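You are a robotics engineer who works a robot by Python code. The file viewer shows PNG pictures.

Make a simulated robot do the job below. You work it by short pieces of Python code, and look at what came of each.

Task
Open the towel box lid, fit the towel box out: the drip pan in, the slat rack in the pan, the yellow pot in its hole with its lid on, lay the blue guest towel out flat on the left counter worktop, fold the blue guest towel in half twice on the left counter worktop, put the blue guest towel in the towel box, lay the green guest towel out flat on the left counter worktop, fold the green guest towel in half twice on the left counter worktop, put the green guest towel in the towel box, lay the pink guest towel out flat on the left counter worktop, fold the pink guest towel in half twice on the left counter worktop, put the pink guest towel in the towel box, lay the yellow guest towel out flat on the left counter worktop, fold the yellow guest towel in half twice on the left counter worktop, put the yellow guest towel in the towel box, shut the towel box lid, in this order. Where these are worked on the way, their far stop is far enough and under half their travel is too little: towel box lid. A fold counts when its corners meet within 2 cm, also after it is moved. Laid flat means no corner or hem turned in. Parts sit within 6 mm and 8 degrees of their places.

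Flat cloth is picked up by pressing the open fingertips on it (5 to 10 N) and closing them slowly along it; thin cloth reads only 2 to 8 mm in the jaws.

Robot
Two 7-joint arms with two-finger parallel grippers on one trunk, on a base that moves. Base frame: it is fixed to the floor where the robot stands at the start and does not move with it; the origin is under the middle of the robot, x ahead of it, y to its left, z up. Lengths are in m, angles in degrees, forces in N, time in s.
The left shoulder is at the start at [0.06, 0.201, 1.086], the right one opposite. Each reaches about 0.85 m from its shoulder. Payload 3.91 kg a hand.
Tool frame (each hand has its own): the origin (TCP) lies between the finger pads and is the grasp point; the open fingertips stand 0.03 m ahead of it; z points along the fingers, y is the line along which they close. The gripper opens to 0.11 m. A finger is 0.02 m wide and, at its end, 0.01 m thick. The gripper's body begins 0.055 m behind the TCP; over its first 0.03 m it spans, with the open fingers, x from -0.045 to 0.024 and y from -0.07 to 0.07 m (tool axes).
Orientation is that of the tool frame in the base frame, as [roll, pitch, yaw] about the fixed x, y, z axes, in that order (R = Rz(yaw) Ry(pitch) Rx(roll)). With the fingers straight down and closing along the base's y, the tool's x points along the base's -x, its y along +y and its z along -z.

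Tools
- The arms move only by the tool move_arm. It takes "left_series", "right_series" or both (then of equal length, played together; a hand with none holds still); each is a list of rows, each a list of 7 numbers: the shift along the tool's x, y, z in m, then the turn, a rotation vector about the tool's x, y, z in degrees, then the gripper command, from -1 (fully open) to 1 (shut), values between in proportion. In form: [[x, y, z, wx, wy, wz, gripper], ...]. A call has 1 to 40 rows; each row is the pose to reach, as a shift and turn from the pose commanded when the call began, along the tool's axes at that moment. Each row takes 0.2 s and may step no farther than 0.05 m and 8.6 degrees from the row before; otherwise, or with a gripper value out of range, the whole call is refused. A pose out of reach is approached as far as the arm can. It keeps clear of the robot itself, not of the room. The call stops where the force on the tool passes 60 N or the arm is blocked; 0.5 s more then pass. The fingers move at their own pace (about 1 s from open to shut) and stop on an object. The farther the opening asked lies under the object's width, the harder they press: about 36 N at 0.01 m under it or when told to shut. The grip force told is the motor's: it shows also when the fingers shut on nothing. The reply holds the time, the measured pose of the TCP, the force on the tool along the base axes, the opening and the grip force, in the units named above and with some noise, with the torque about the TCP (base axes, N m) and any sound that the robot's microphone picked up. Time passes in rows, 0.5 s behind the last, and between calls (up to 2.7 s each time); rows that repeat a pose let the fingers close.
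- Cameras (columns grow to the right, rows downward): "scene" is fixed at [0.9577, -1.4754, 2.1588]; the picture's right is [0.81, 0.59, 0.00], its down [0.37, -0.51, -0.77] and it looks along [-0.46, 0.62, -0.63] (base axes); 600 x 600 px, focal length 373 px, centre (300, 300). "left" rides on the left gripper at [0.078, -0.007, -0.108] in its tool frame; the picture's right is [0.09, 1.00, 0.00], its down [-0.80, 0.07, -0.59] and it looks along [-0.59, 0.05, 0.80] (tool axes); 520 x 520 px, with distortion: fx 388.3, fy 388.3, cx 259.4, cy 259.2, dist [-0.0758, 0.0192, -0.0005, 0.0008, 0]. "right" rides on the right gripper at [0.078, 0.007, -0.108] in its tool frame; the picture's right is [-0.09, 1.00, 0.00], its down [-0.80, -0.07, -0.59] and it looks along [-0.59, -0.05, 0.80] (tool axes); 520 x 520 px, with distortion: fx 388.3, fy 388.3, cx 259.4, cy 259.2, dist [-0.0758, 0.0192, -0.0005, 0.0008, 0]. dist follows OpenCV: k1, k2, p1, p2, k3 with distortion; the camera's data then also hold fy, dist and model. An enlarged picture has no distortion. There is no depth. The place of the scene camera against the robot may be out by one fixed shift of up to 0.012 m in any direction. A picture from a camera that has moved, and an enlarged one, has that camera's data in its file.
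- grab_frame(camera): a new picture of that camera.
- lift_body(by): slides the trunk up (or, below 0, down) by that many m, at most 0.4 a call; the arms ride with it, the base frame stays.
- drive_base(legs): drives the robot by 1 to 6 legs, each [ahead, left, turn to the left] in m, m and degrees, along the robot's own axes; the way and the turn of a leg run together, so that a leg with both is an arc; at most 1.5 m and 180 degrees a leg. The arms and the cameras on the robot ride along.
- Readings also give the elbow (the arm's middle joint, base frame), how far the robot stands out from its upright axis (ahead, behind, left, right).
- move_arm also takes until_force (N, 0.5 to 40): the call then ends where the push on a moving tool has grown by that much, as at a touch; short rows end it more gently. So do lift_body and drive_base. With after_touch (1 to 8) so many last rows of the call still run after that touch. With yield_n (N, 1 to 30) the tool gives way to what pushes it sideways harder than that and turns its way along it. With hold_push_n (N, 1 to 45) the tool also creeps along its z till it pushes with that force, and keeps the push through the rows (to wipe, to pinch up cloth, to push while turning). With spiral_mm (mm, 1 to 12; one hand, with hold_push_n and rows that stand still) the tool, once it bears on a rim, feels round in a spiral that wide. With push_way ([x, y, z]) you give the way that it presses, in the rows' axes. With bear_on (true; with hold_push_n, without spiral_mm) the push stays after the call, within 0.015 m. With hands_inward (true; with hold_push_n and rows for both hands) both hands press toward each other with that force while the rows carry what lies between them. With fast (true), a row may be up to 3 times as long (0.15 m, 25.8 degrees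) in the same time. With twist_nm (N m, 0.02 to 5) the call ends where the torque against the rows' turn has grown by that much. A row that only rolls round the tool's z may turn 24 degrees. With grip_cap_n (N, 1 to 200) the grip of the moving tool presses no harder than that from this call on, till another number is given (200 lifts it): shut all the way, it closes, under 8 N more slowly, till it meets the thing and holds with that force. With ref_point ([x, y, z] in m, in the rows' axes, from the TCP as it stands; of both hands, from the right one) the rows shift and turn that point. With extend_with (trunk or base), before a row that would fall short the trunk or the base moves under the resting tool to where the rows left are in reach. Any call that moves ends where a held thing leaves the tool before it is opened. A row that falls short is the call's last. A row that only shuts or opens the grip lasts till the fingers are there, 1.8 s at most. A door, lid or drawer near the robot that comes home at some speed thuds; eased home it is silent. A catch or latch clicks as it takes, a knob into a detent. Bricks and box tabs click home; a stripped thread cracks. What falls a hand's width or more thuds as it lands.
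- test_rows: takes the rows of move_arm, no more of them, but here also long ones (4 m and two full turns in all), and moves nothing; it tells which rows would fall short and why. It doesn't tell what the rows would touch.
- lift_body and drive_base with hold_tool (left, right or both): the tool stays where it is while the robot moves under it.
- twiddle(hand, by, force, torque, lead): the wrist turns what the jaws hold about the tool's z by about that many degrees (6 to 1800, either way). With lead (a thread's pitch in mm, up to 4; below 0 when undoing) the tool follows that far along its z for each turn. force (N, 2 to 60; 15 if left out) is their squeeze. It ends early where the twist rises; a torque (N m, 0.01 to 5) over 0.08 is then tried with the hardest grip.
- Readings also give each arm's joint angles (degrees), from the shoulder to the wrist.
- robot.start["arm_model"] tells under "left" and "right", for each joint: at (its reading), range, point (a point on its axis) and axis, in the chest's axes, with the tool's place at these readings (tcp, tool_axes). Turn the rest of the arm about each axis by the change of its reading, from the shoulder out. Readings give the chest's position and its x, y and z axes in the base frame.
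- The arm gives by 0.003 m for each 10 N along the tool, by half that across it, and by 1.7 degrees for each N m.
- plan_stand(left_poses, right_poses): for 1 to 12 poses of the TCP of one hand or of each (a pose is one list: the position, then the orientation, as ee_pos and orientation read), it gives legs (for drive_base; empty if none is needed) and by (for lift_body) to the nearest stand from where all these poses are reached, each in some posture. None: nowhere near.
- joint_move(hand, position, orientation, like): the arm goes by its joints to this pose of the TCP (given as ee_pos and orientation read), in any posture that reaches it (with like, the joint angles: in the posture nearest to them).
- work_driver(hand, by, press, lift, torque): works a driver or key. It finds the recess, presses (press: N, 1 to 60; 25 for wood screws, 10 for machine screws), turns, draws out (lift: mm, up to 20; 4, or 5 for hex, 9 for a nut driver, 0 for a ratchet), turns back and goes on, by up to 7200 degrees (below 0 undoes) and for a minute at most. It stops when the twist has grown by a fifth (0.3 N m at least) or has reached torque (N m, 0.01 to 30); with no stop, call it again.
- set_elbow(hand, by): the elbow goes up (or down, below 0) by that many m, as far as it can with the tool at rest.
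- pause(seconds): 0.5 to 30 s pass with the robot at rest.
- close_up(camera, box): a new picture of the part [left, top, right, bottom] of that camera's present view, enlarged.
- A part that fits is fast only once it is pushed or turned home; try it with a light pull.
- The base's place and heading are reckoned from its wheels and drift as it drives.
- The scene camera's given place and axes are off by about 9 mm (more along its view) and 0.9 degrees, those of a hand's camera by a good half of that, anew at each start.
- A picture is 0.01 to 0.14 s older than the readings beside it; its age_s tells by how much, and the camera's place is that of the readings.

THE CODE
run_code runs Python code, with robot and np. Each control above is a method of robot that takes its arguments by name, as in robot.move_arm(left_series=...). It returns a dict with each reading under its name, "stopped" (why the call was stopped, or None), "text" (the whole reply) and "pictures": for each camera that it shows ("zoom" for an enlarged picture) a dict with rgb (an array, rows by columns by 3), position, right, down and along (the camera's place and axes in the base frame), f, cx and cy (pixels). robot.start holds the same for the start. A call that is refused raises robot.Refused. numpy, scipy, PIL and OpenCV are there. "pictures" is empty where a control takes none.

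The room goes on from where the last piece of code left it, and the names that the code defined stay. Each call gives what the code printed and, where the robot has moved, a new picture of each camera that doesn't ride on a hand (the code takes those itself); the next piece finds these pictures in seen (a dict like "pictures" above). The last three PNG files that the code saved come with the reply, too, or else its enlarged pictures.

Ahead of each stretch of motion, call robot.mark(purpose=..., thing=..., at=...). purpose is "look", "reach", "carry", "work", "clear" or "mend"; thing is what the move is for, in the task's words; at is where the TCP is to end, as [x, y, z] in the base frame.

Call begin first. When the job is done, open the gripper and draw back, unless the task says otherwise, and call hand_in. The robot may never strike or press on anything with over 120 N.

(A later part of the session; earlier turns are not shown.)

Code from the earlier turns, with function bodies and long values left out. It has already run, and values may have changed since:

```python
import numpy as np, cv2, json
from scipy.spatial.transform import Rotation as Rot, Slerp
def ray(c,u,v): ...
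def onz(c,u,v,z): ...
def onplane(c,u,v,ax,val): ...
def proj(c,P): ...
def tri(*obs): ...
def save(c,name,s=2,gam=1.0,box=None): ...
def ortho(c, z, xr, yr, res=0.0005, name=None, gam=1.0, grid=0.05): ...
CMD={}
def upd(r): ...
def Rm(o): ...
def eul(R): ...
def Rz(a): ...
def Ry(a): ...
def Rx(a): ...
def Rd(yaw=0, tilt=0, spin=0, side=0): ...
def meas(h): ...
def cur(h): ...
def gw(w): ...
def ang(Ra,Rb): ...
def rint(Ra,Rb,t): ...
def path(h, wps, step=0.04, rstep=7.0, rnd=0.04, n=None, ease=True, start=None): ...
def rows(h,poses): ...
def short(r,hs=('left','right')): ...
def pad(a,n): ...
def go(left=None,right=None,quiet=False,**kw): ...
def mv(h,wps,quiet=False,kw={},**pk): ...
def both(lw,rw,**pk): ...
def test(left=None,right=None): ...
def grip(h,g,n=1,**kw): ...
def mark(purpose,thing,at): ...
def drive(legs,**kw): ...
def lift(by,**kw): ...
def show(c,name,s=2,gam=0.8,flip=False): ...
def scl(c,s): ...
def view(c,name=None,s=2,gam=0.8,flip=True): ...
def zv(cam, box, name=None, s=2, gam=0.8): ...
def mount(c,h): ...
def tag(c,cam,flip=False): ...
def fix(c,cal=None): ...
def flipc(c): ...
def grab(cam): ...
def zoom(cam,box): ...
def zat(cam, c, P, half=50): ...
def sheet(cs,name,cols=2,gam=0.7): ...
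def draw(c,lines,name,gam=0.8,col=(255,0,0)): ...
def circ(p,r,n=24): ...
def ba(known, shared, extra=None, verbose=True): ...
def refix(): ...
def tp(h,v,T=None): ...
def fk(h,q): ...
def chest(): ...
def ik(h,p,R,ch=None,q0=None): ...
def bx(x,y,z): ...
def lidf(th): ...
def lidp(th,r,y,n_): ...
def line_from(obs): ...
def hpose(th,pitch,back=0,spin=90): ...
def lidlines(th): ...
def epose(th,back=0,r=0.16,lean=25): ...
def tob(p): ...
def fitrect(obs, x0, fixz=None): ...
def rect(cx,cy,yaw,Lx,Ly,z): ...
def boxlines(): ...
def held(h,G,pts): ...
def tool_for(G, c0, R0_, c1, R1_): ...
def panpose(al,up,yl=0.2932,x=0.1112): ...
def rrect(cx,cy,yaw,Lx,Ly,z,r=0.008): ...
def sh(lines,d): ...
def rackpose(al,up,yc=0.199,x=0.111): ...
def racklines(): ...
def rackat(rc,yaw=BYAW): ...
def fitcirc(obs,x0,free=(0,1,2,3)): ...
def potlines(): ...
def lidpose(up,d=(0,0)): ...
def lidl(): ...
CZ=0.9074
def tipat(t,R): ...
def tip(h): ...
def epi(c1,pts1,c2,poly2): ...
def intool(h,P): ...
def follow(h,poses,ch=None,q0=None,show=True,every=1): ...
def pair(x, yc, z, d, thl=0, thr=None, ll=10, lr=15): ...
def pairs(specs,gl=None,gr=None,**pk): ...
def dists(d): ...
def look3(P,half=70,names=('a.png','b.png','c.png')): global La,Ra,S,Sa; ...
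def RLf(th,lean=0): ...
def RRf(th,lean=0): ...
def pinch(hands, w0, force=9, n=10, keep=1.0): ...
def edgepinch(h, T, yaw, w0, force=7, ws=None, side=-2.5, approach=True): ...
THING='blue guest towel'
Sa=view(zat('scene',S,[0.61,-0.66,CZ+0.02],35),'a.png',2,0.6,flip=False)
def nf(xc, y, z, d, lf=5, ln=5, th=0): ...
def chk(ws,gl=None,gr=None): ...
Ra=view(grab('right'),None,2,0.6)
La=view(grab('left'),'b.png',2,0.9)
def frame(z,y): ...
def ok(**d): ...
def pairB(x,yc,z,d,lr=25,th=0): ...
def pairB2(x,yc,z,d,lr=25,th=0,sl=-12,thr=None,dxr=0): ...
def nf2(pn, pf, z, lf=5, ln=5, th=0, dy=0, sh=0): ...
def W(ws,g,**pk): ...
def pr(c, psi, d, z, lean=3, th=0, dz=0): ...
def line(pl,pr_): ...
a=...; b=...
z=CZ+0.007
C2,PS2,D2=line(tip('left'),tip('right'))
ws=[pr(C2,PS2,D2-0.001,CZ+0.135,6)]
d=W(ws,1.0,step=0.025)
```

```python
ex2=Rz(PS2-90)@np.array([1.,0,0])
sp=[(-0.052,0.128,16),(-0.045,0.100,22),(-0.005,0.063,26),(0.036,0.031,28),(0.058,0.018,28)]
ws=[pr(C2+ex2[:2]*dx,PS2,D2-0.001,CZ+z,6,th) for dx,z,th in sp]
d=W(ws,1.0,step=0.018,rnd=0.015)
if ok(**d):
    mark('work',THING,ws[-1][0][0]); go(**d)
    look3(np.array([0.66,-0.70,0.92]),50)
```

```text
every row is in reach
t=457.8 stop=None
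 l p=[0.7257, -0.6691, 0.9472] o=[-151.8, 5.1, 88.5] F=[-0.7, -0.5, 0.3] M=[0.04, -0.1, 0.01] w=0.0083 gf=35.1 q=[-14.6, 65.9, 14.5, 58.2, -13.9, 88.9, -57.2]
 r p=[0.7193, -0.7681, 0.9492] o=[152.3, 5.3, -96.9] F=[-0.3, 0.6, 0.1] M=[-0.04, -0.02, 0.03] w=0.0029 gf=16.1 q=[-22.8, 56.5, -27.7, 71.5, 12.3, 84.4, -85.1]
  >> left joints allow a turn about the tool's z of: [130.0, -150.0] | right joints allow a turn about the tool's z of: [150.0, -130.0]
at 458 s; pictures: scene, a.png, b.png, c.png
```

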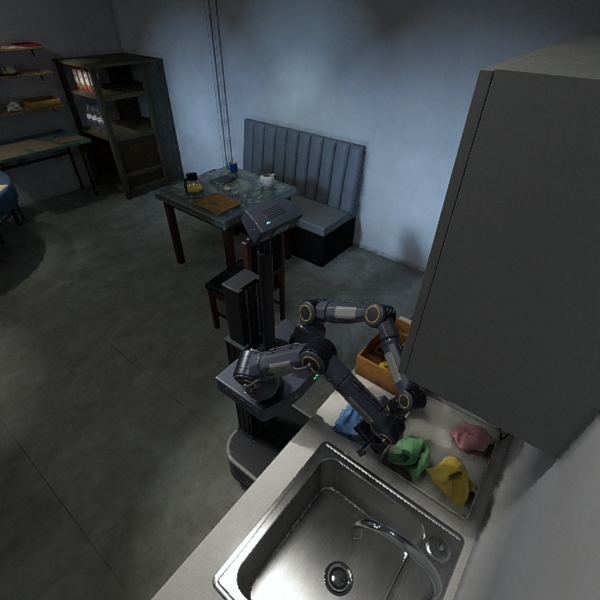

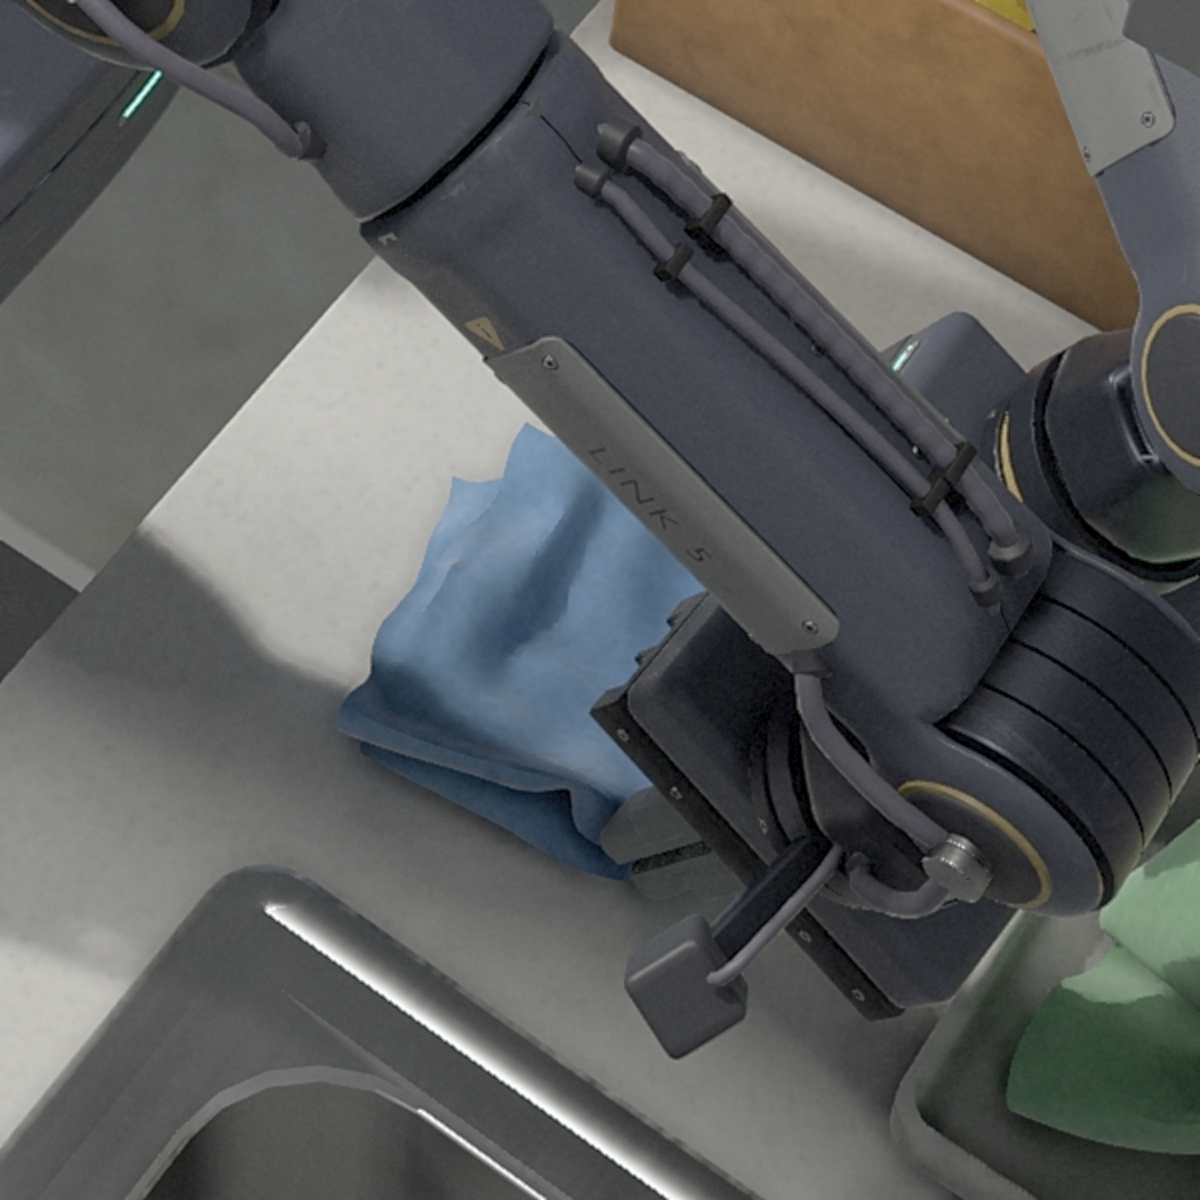

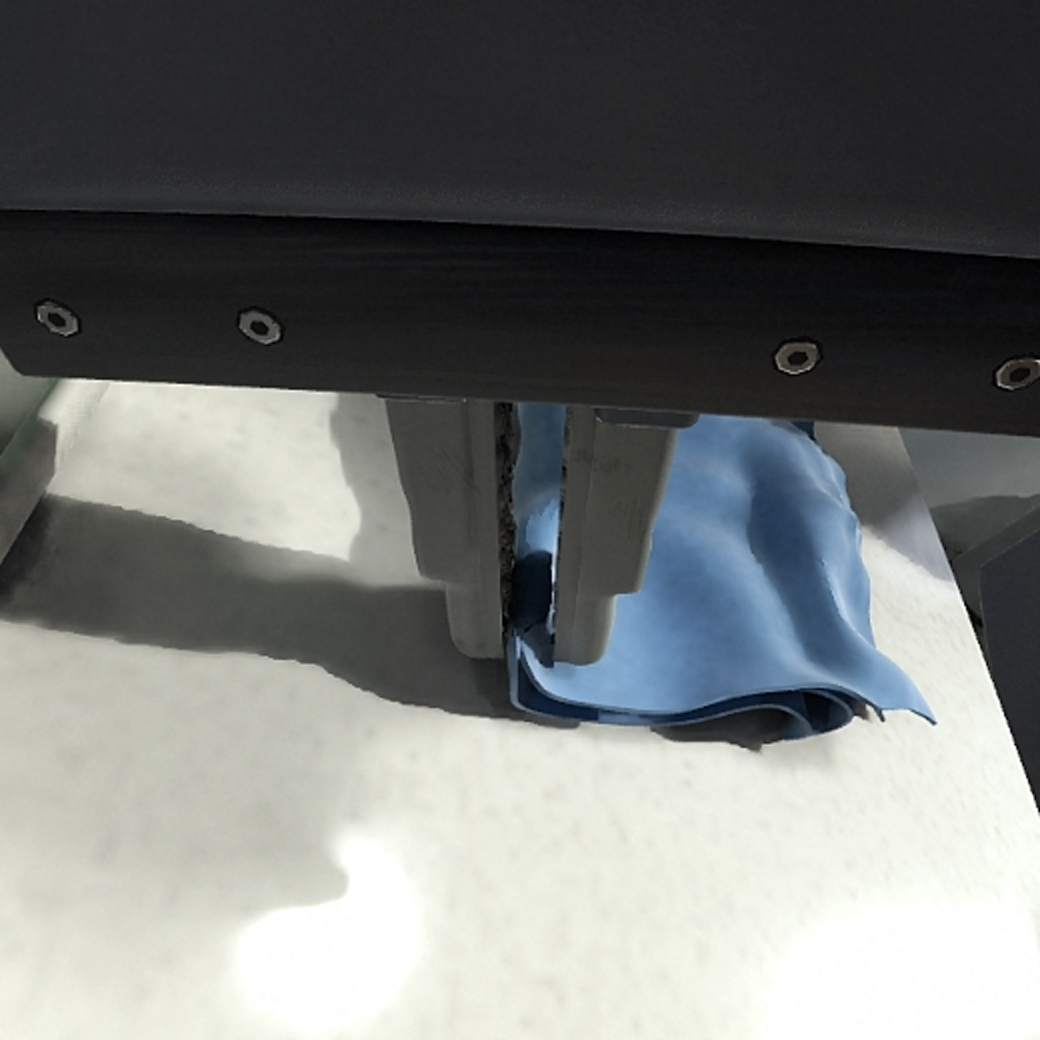

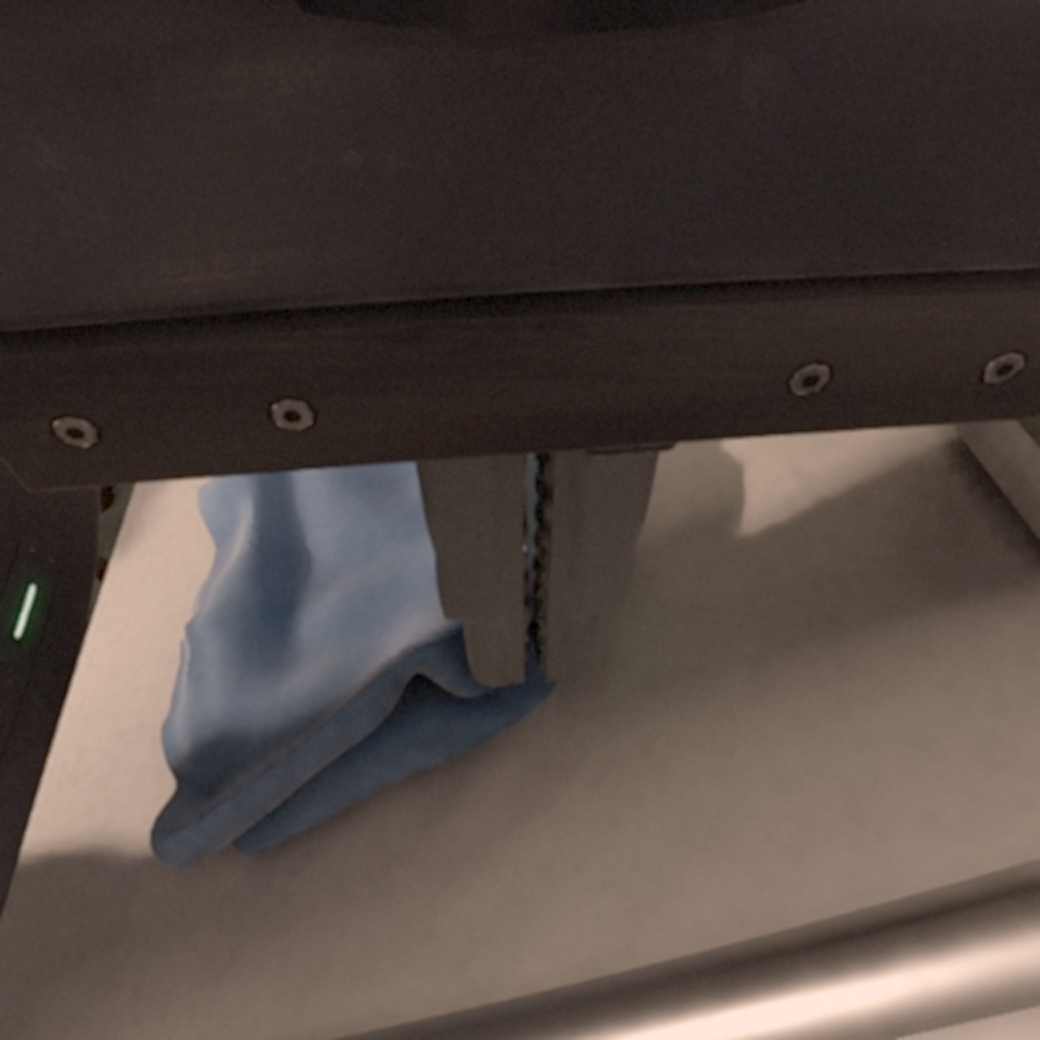

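```python
z1=zv('left',[700,580,980,860],'a.png',2,0.55)
print(tri((La,937,724),(Sa,527,422)),tri((La,884,722),(Sa,453,477)))
print(onz(Sa,527,422,CZ+0.015),onz(Sa,453,477,CZ+0.012))
```

```text
(array([ 0.612 , -0.666 ,  0.9359]), [0.0023, 0.0023]) (array([ 0.5957, -0.6812,  0.9103]), [0.0027, 0.0027])
[ 0.6099 -0.6592  0.9224] [ 0.6005 -0.6893  0.9194]
at 458 s; pictures: a.png
```

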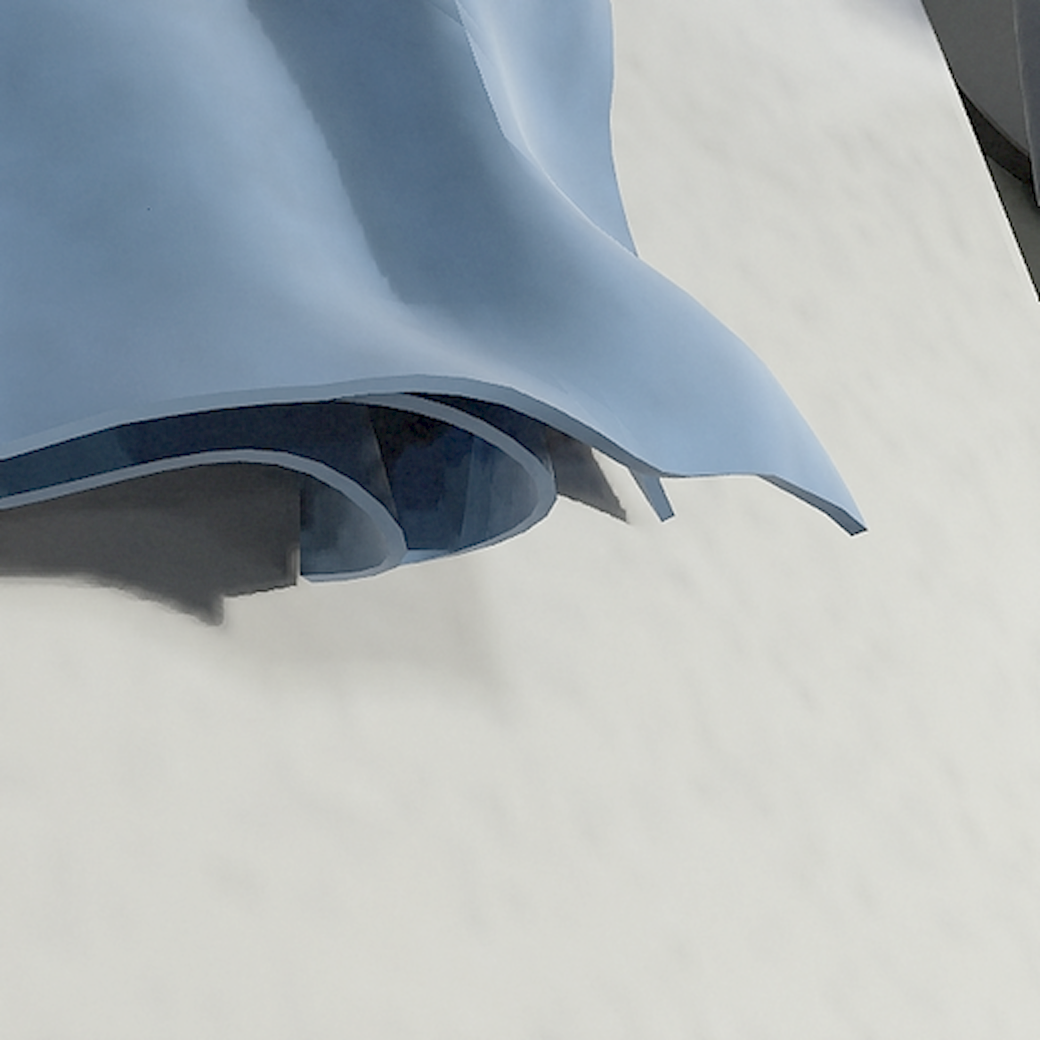

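```python
sp=[(0.035,0.075,26),(-0.02,0.125,24),(-0.085,0.128,22)]
ws=[pr(C2+ex2[:2]*dx,PS2,D2-0.001,CZ+z,6,th) for dx,z,th in sp]
d=W(ws,1.0,step=0.025,rnd=0.02)
if ok(**d):
    mark('mend',THING,ws[-1][0][0]); go(**d)
    look3(np.array([0.58,-0.70,0.97]),50)
```

```text
every row is in reach
t=460.3 stop=None
 l p=[0.5804, -0.6588, 1.0592] o=[-157.7, 5.1, 88.1] F=[-0.5, -0.3, -0.2] M=[0.04, -0.07, 0.02] w=0.0083 gf=35.0 q=[-19.8, 36.1, 19.6, 93.4, -8.7, 79.1, -44.8]
 r p=[0.5736, -0.7564, 1.06] o=[158.0, 5.5, -96.6] F=[0.4, 0.6, -0.4] M=[-0.07, 0.05, 0.06] w=0.0029 gf=16.3 q=[-43.7, 24.6, -32.6, 104.1, 5.4, 78.7, -74.0]
  >> left joints allow a turn about the tool's z of: [160.0, -150.0] | right joints allow a turn about the tool's z of: [150.0, -110.0]
at 461 s; pictures: scene, a.png, b.png, c.png
```

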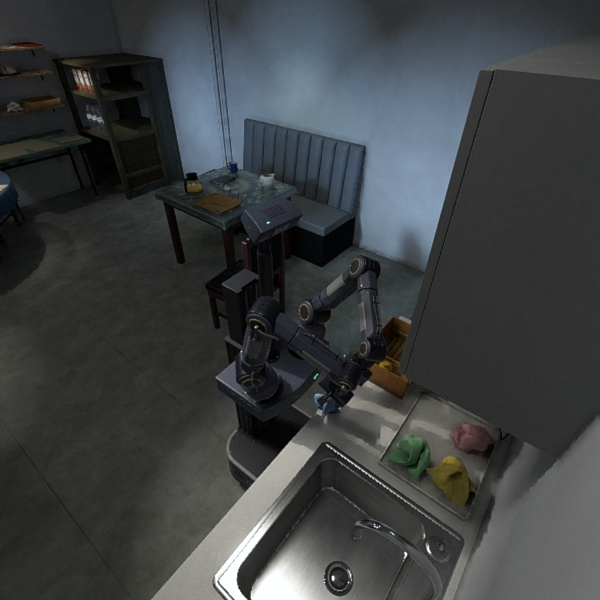

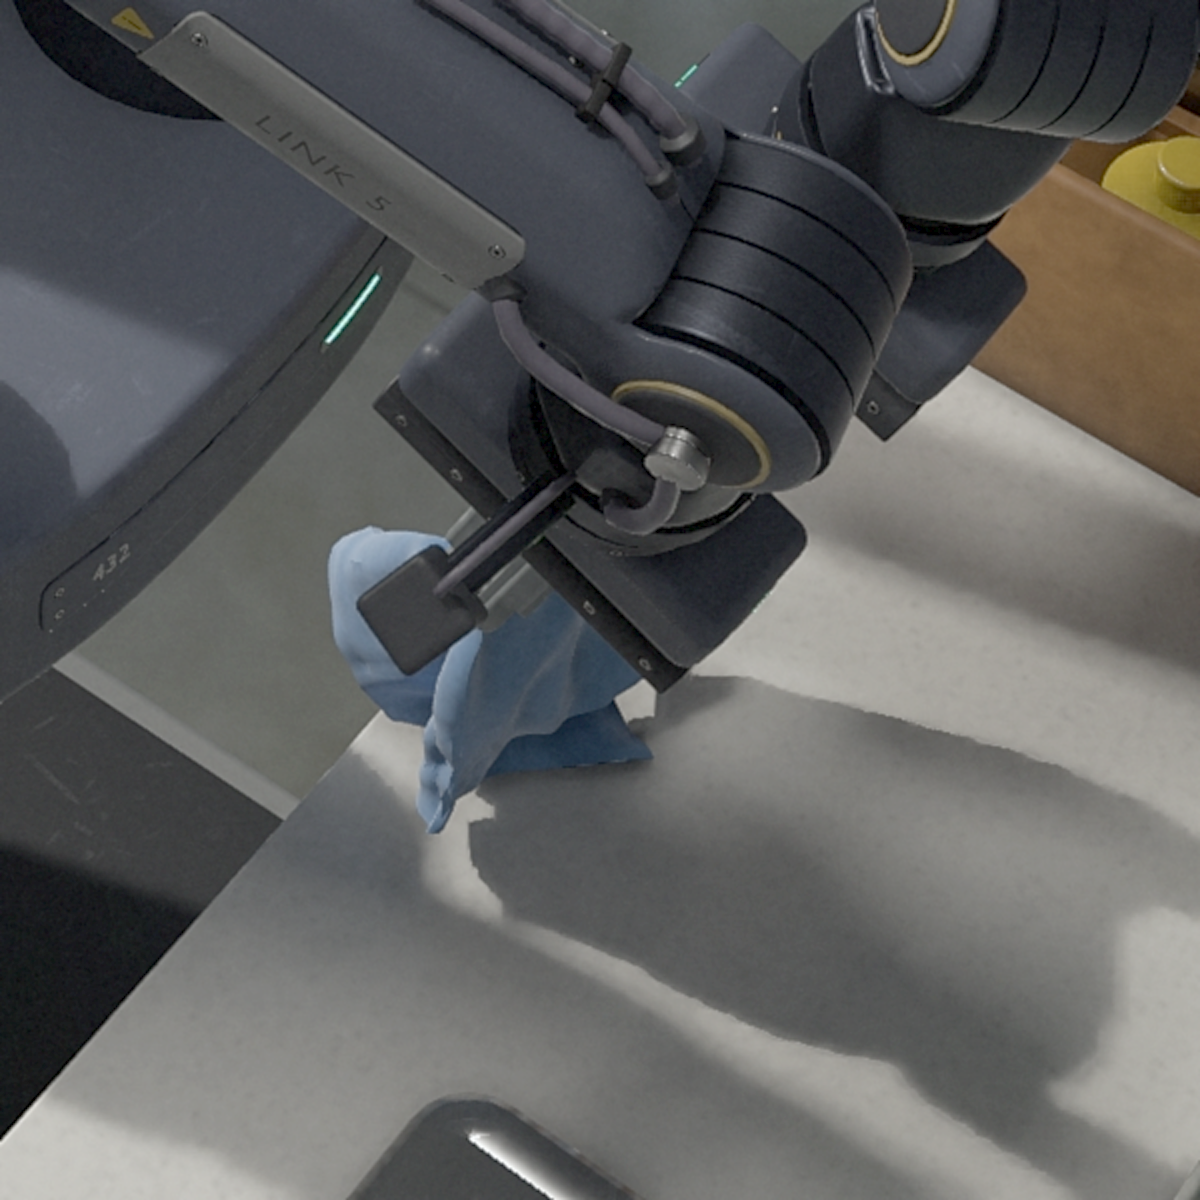

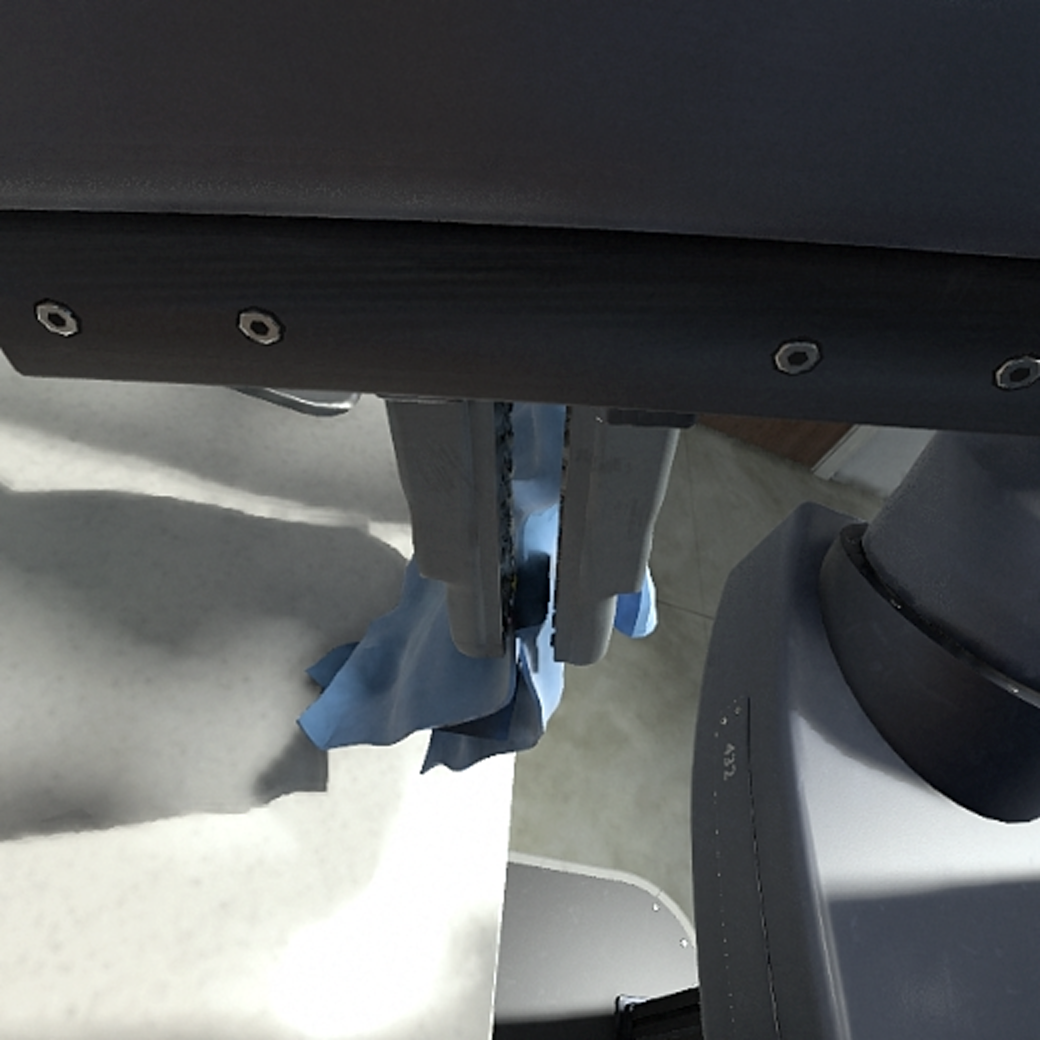

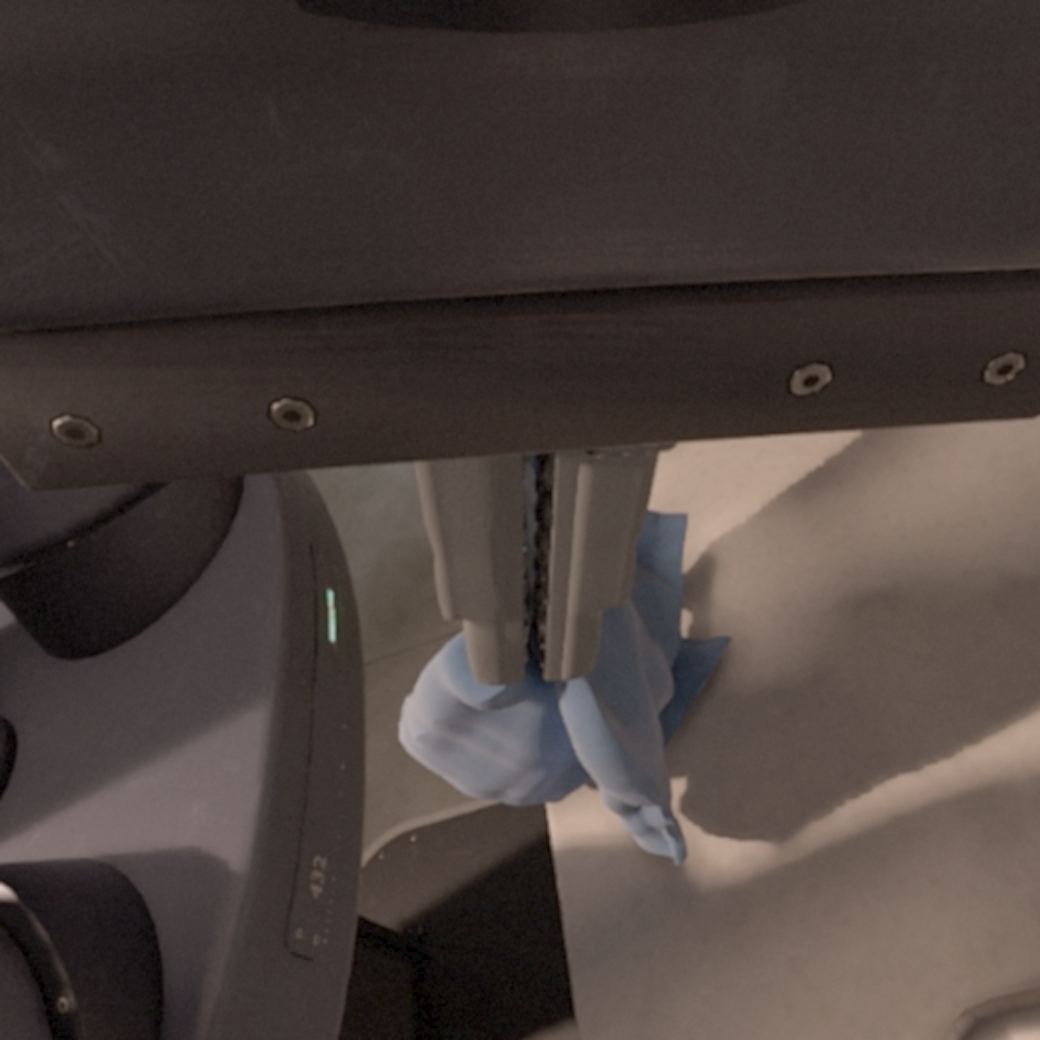

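```python
print('low corner',tri((La,307,672),(Ra,731,638),(Sa,652,757)))
print('outer far',tri((La,298,722),(Ra,686,514)))
print('fold end far',tri((Ra,682,862),(Sa,433,832)))
print(tip('left'),tip('right'))
z1=zv('left',[270,480,670,880],'a.png',2,0.5); z2=zv('right',[380,480,780,880],'b.png',2,0.5)
```

```text
low corner (array([ 0.6037, -0.6998,  0.9129]), [0.0028, 0.0026, 0.004])
outer far (array([ 0.6044, -0.6661,  0.9497]), [0.0006, 0.0006])
fold end far (array([ 0.5623, -0.7616,  0.9028]), [0.0008, 0.0008])
[ 0.5689 -0.6609  1.0316] [ 0.5627 -0.7525  1.0323]
at 461 s; pictures: a.png, b.png
```

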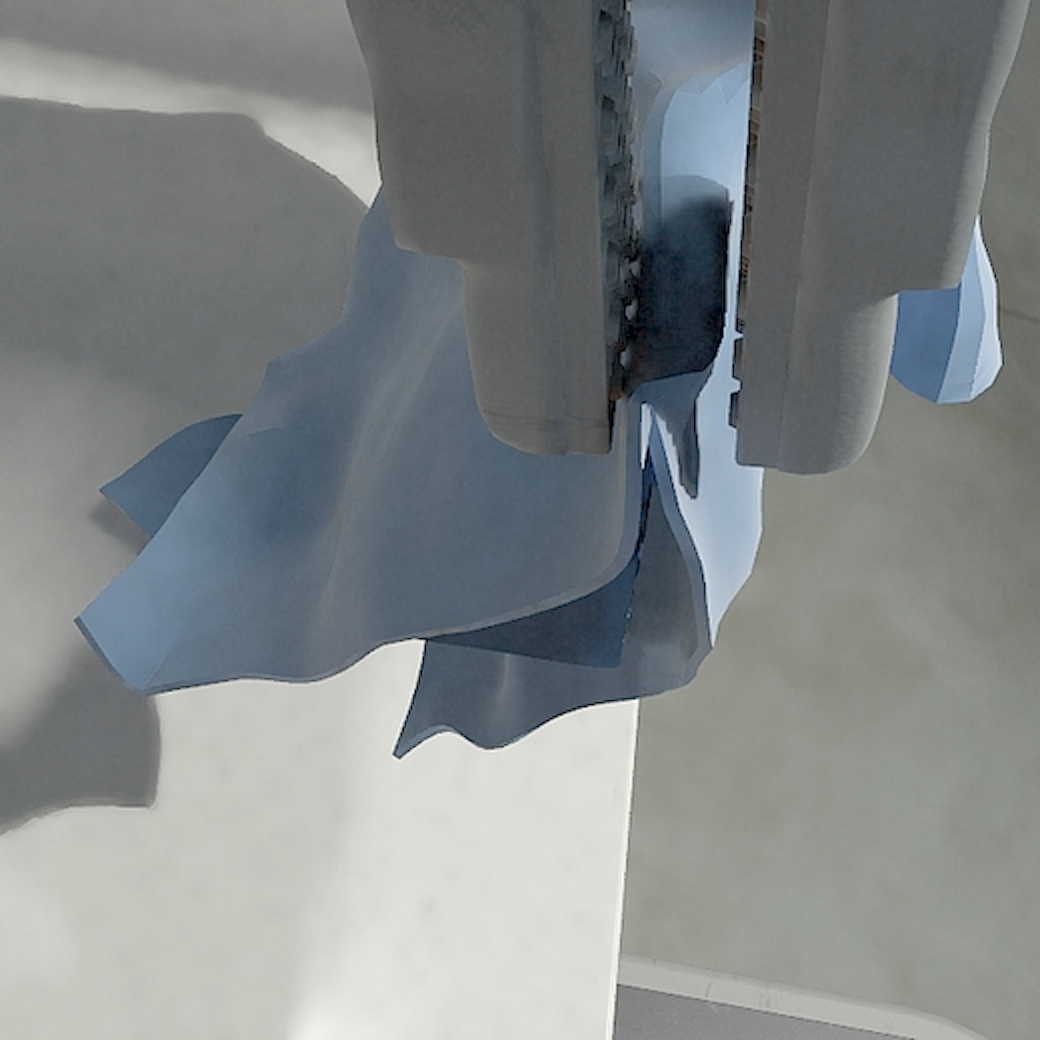

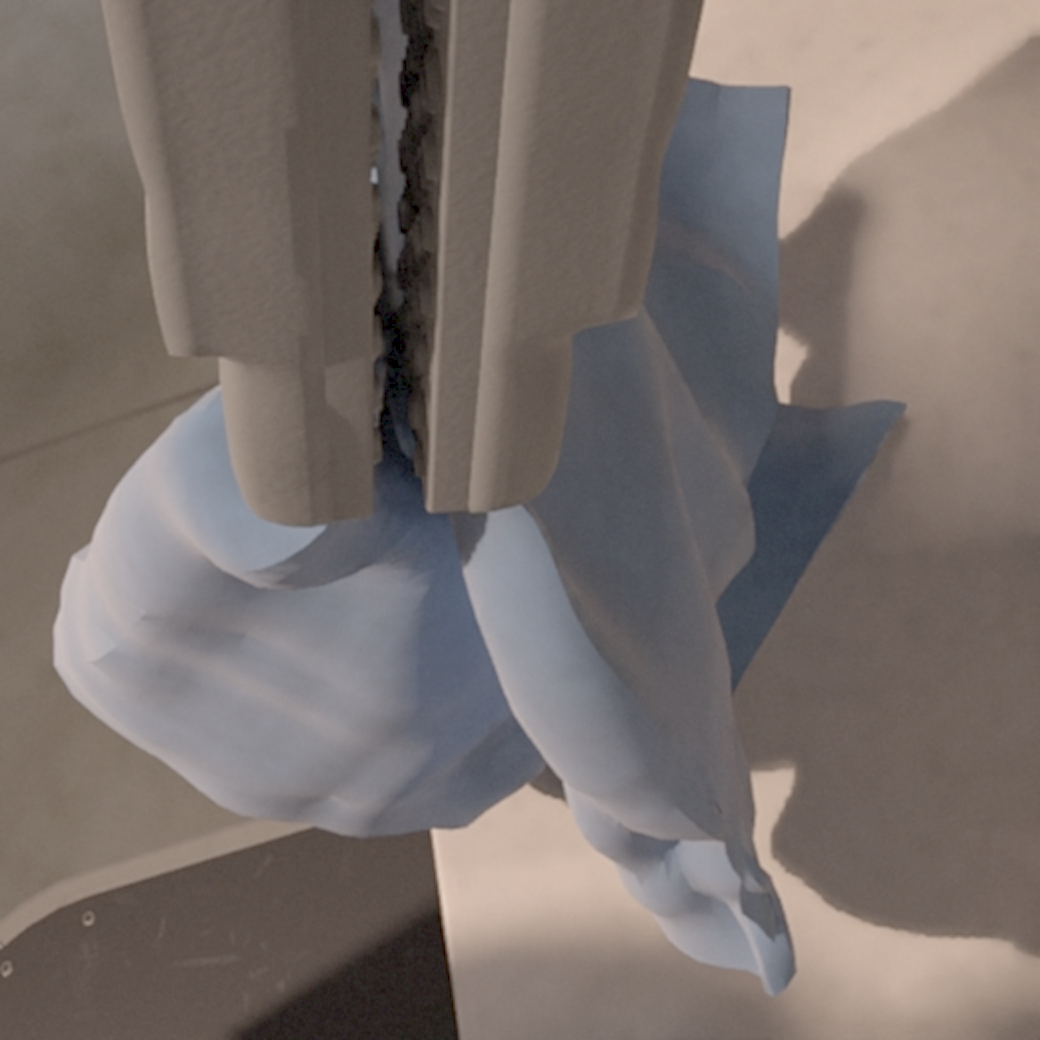

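```python
def tiltpair(ab,beta,cl,axis):
    # rigid turn of both hands about the left tip, then the left tip is put at cl
    (pl,Rl),(pr_,Rr)=ab; tl=pl+Rl[:,2]*0.03; Q=Rot.from_rotvec(np.array(axis)*beta,degrees=True).as_matrix()
    return (np.array(cl)+Q@(pl-tl),Q@Rl),(np.array(cl)+Q@(pr_-tl),Q@Rr)
ab=pr(C2,PS2,D2-0.001,CZ+0.13,6,8)
ws=[tiltpair(ab,-15,[0.585,-0.675,CZ+0.15],ex2),tiltpair(ab,-48,[0.60,-0.71,CZ+0.135],ex2)]
print([(w[1][0]+w[1][1][:,2]*0.03).round(3) for w in ws])
d=W(ws,1.0,step=0.025,rnd=0.02)
if ok(**d):
    mark('mend',THING,ws[-1][0][0]); go(**d)
    look3(np.array([0.60,-0.72,1.0]),50)
```

```text
[array([ 0.579, -0.764,  1.081]), array([ 0.596, -0.772,  1.111])]
every row is in reach
t=463.8 stop=None
 l p=[0.6053, -0.6865, 1.0555] o=[-170.6, 53.8, 87.2] F=[-1.0, -0.2, 0.2] M=[0.04, -0.08, 0.13] w=0.0083 gf=35.0 q=[13.3, 34.8, 39.0, 110.9, 21.3, 41.2, -89.7]
 r p=[0.6005, -0.7525, 1.1297] o=[173.3, -42.0, -95.7] F=[0.1, 0.3, -0.6] M=[-0.05, 0.03, -0.02] w=0.0029 gf=15.6 q=[-64.0, 38.3, -36.4, 90.8, -24.8, 98.6, -50.4]
  >> left joints allow a turn about the tool's z of: [150.0, -150.0] | right joints allow a turn about the tool's z of: [150.0, -140.0]
at 465 s; pictures: scene, a.png, b.png, c.png
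```

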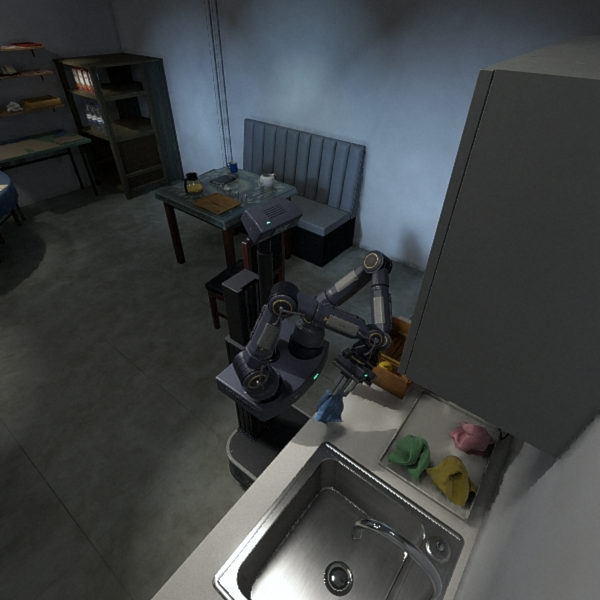

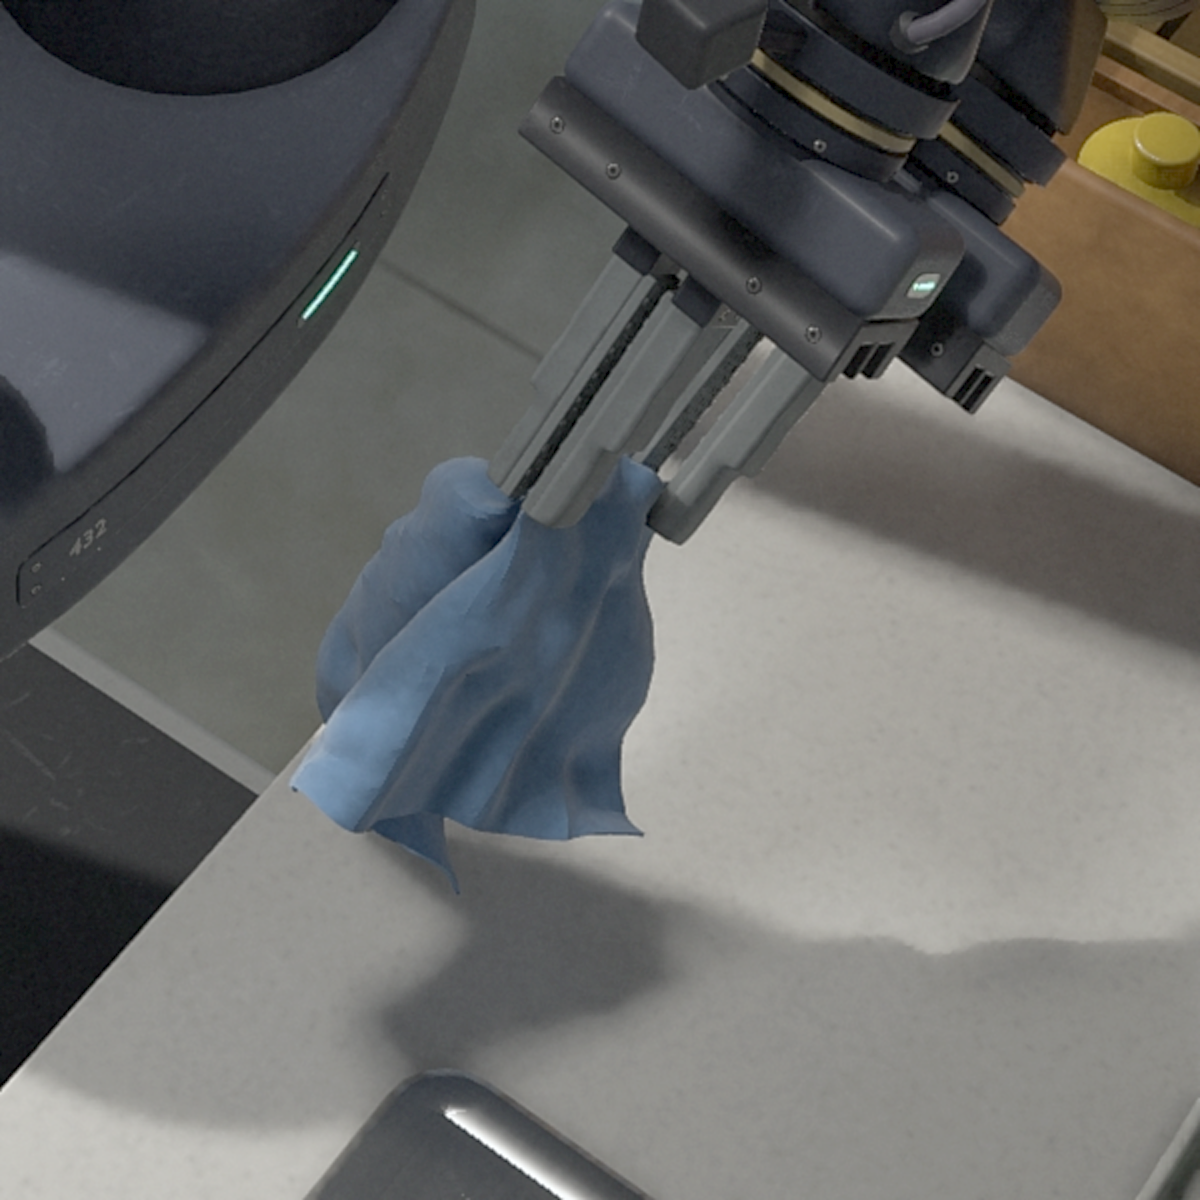

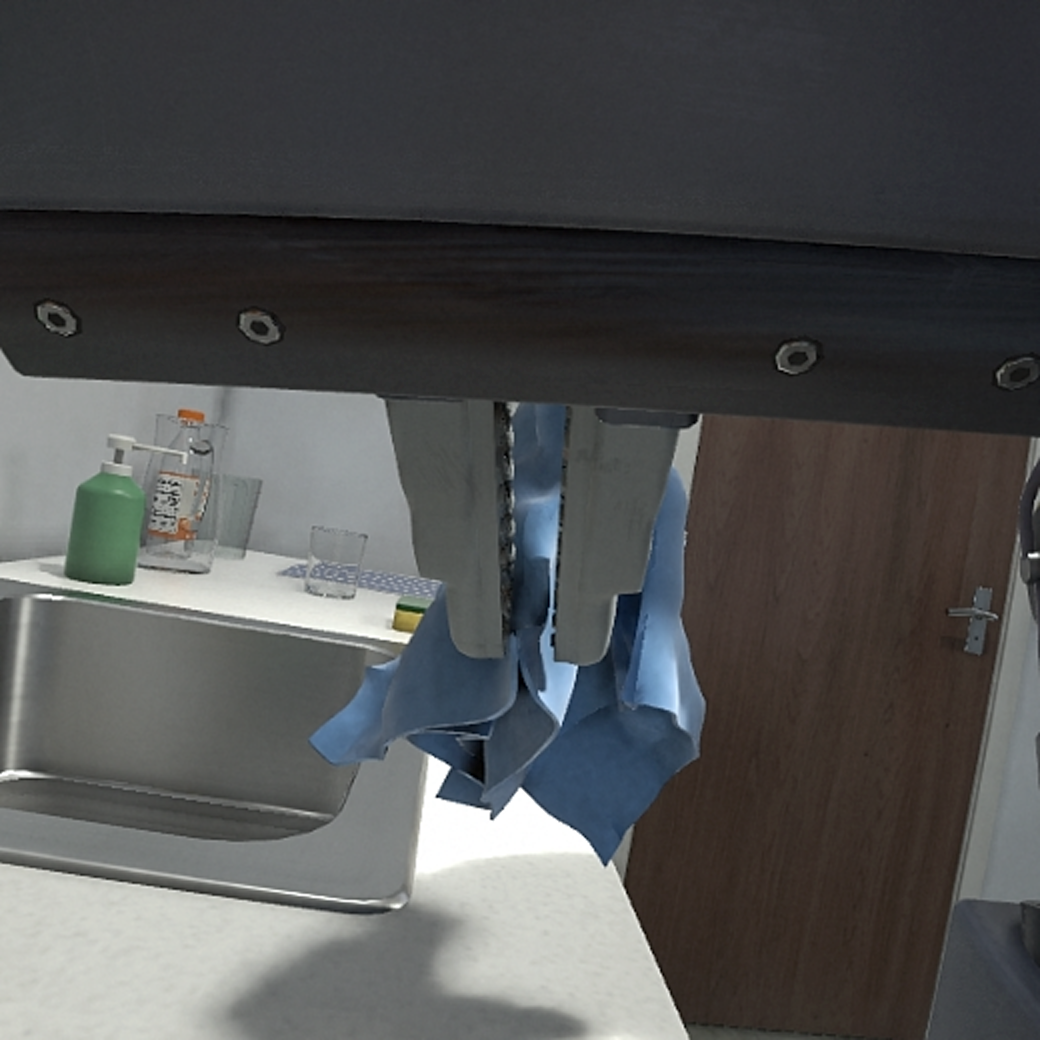

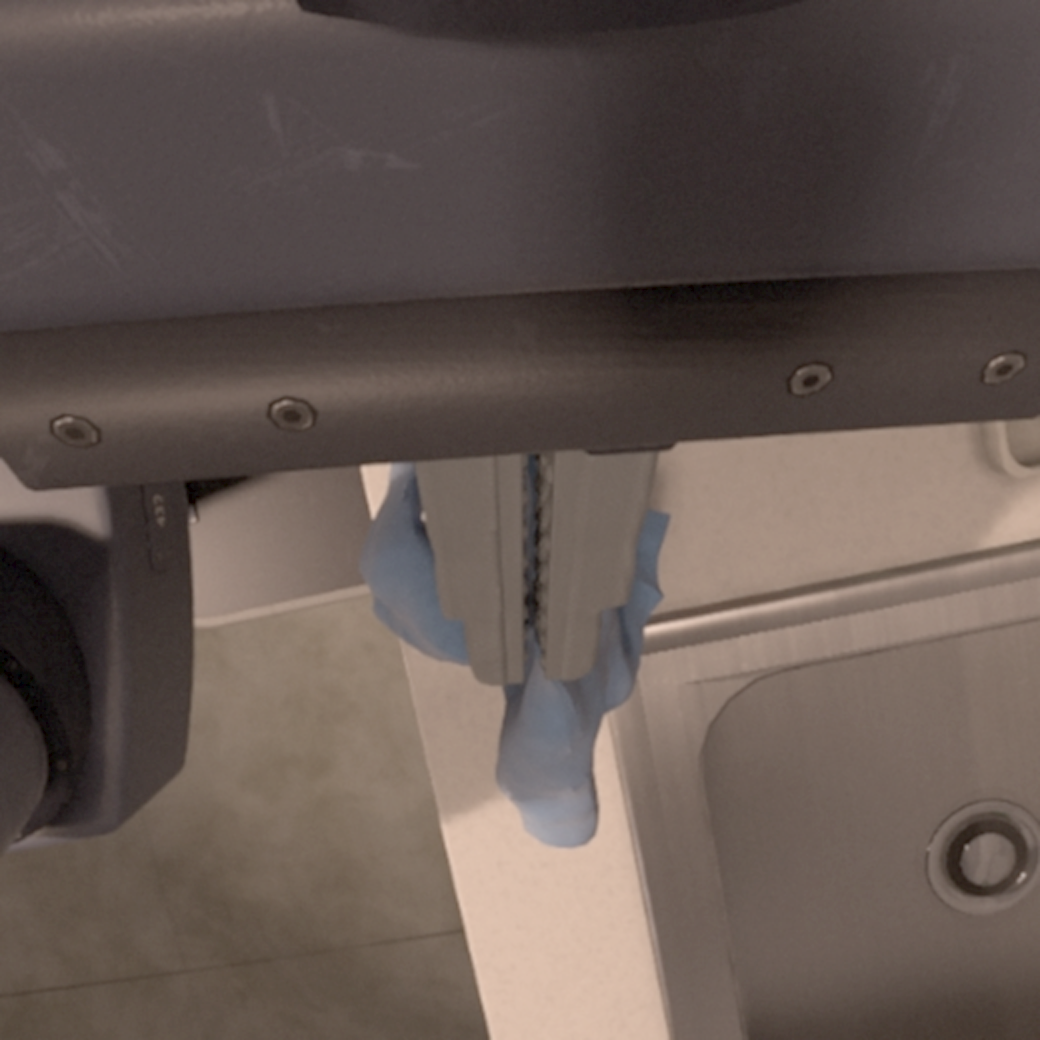

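```python
z1=zv('left',[290,480,730,920],'a.png',2,0.55)
print(tri((La,310,739),(Sa,644,834),(Ra,670,516)))
print(tip('left'),tip('right'))
for uv in [(437,797),(493,820),(607,866)]:
    print(uv,tri((La,*uv),(Sa,459,894)))
```

```text
(array([ 0.6466, -0.7717,  0.9854]), [0.0027, 0.0032, 0.0023])
[ 0.5992 -0.7101  1.038 ] [ 0.595  -0.772   1.1076]
(437, 797) (array([ 0.6065, -0.809 ,  0.9611]), [0.0027, 0.0027])
(493, 820) (array([ 0.5957, -0.8038,  0.9551]), [0.0114, 0.0114])
(607, 866) (array([ 0.5754, -0.7906,  0.9446]), [0.0283, 0.0283])
at 465 s; pictures: a.png
```

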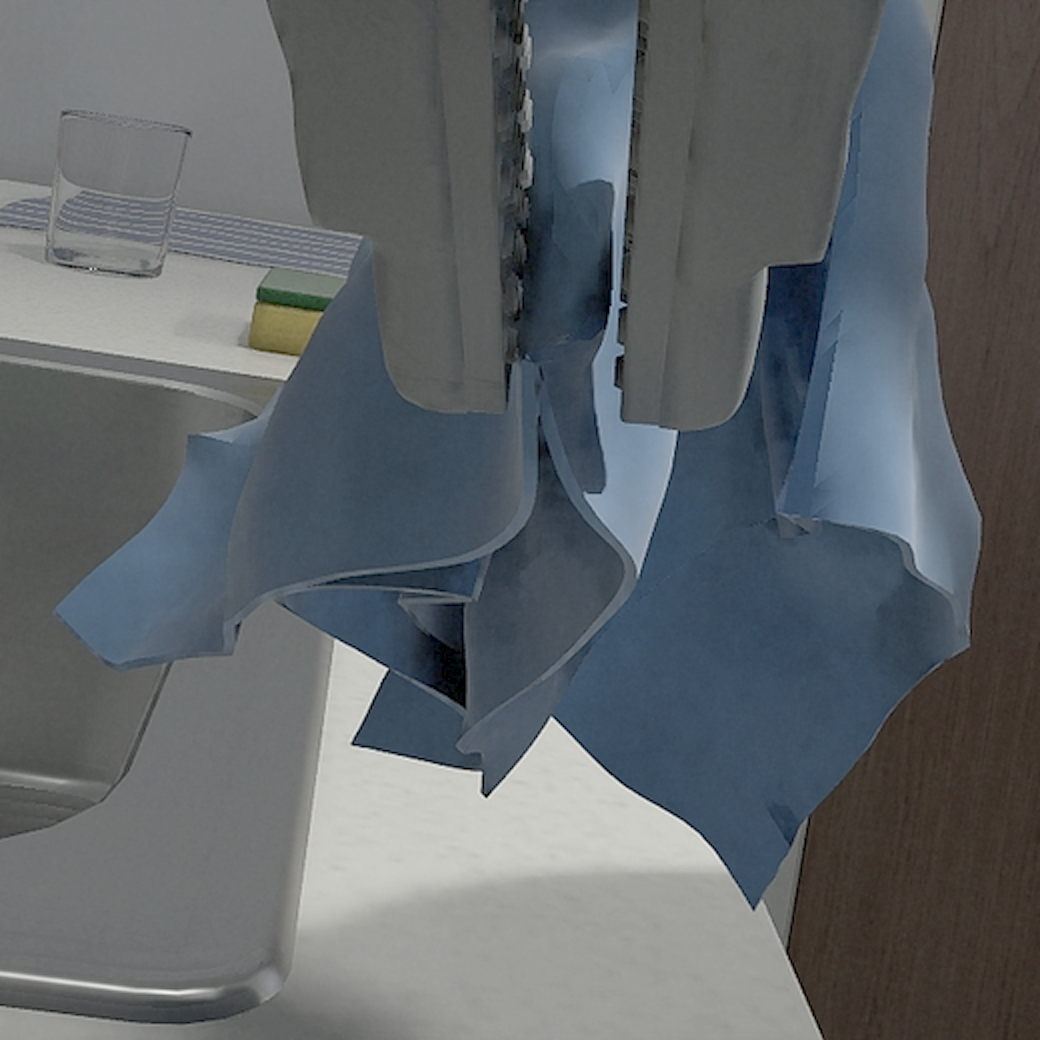

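```python
pr_,Rr=meas('right'); pl,Rl=meas('left')
RLh=Rd(80,-20); RW=Rd(90,55)
rw=[(pr_-Rr[:,2]*0.03+[0,-0.005,0.005],Rr,gw(0.022)),(tipat([0.61,-0.86,1.13],Rd(88,5)),Rd(88,5),gw(0.022)),(tipat([0.64,-0.85,1.09],Rd(90,45)),Rd(90,45),gw(0.022)),(tipat([0.655,-0.79,1.075],RW),RW,gw(0.022))]
R1=Rd(-90,35); R2=Rd(-20,0,0,-12)
lw=[(pl,Rl,1.0),(tipat([0.62,-0.67,1.09],R1),R1,1.0),(tipat([0.66,-0.62,1.18],R2),R2,1.0),(tipat([0.67,-0.61,1.21],RLh),RLh,1.0)]
pR=path('right',rw,step=0.035,rstep=8); 
pL=[(pl,Rl,1.0)]*4+path('left',lw[1:],step=0.035,rstep=8)
print(len(pR),len(pL))
if ok(left=pL,right=pR):
    mark('mend',THING,pL[-1][0])
    go(right=[(pr_,Rr,gw(0.02))],quiet=True)
    go(left=pL,right=pR)
    look3(np.array([0.67,-0.64,1.08]),70)
```

```text
15 30
every row is in reach
t=473.1 stop=None
 l p=[0.6722, -0.6012, 1.2346] o=[179.8, -19.7, -100.3] F=[-0.7, -0.1, -0.3] M=[0.02, -0.08, 0.01] w=0.0029 gf=14.7 q=[-31.3, 21.6, -6.2, 72.5, 3.1, 88.8, 107.5]
 r p=[0.6539, -0.8146, 1.0897] o=[-179.8, 54.7, -90.1] F=[-0.1, 0.6, -0.8] M=[0.03, -0.01, 0.02] w=0.0220 gf=0.2 q=[-17.7, 23.0, -38.6, 101.3, 46.4, 81.0, -128.2]
  >> left joints allow a turn about the tool's z of: [320.0, -70.0] | right joints allow a turn about the tool's z of: [320.0, -50.0]
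at 474 s; pictures: scene, a.png, b.png, c.png
```

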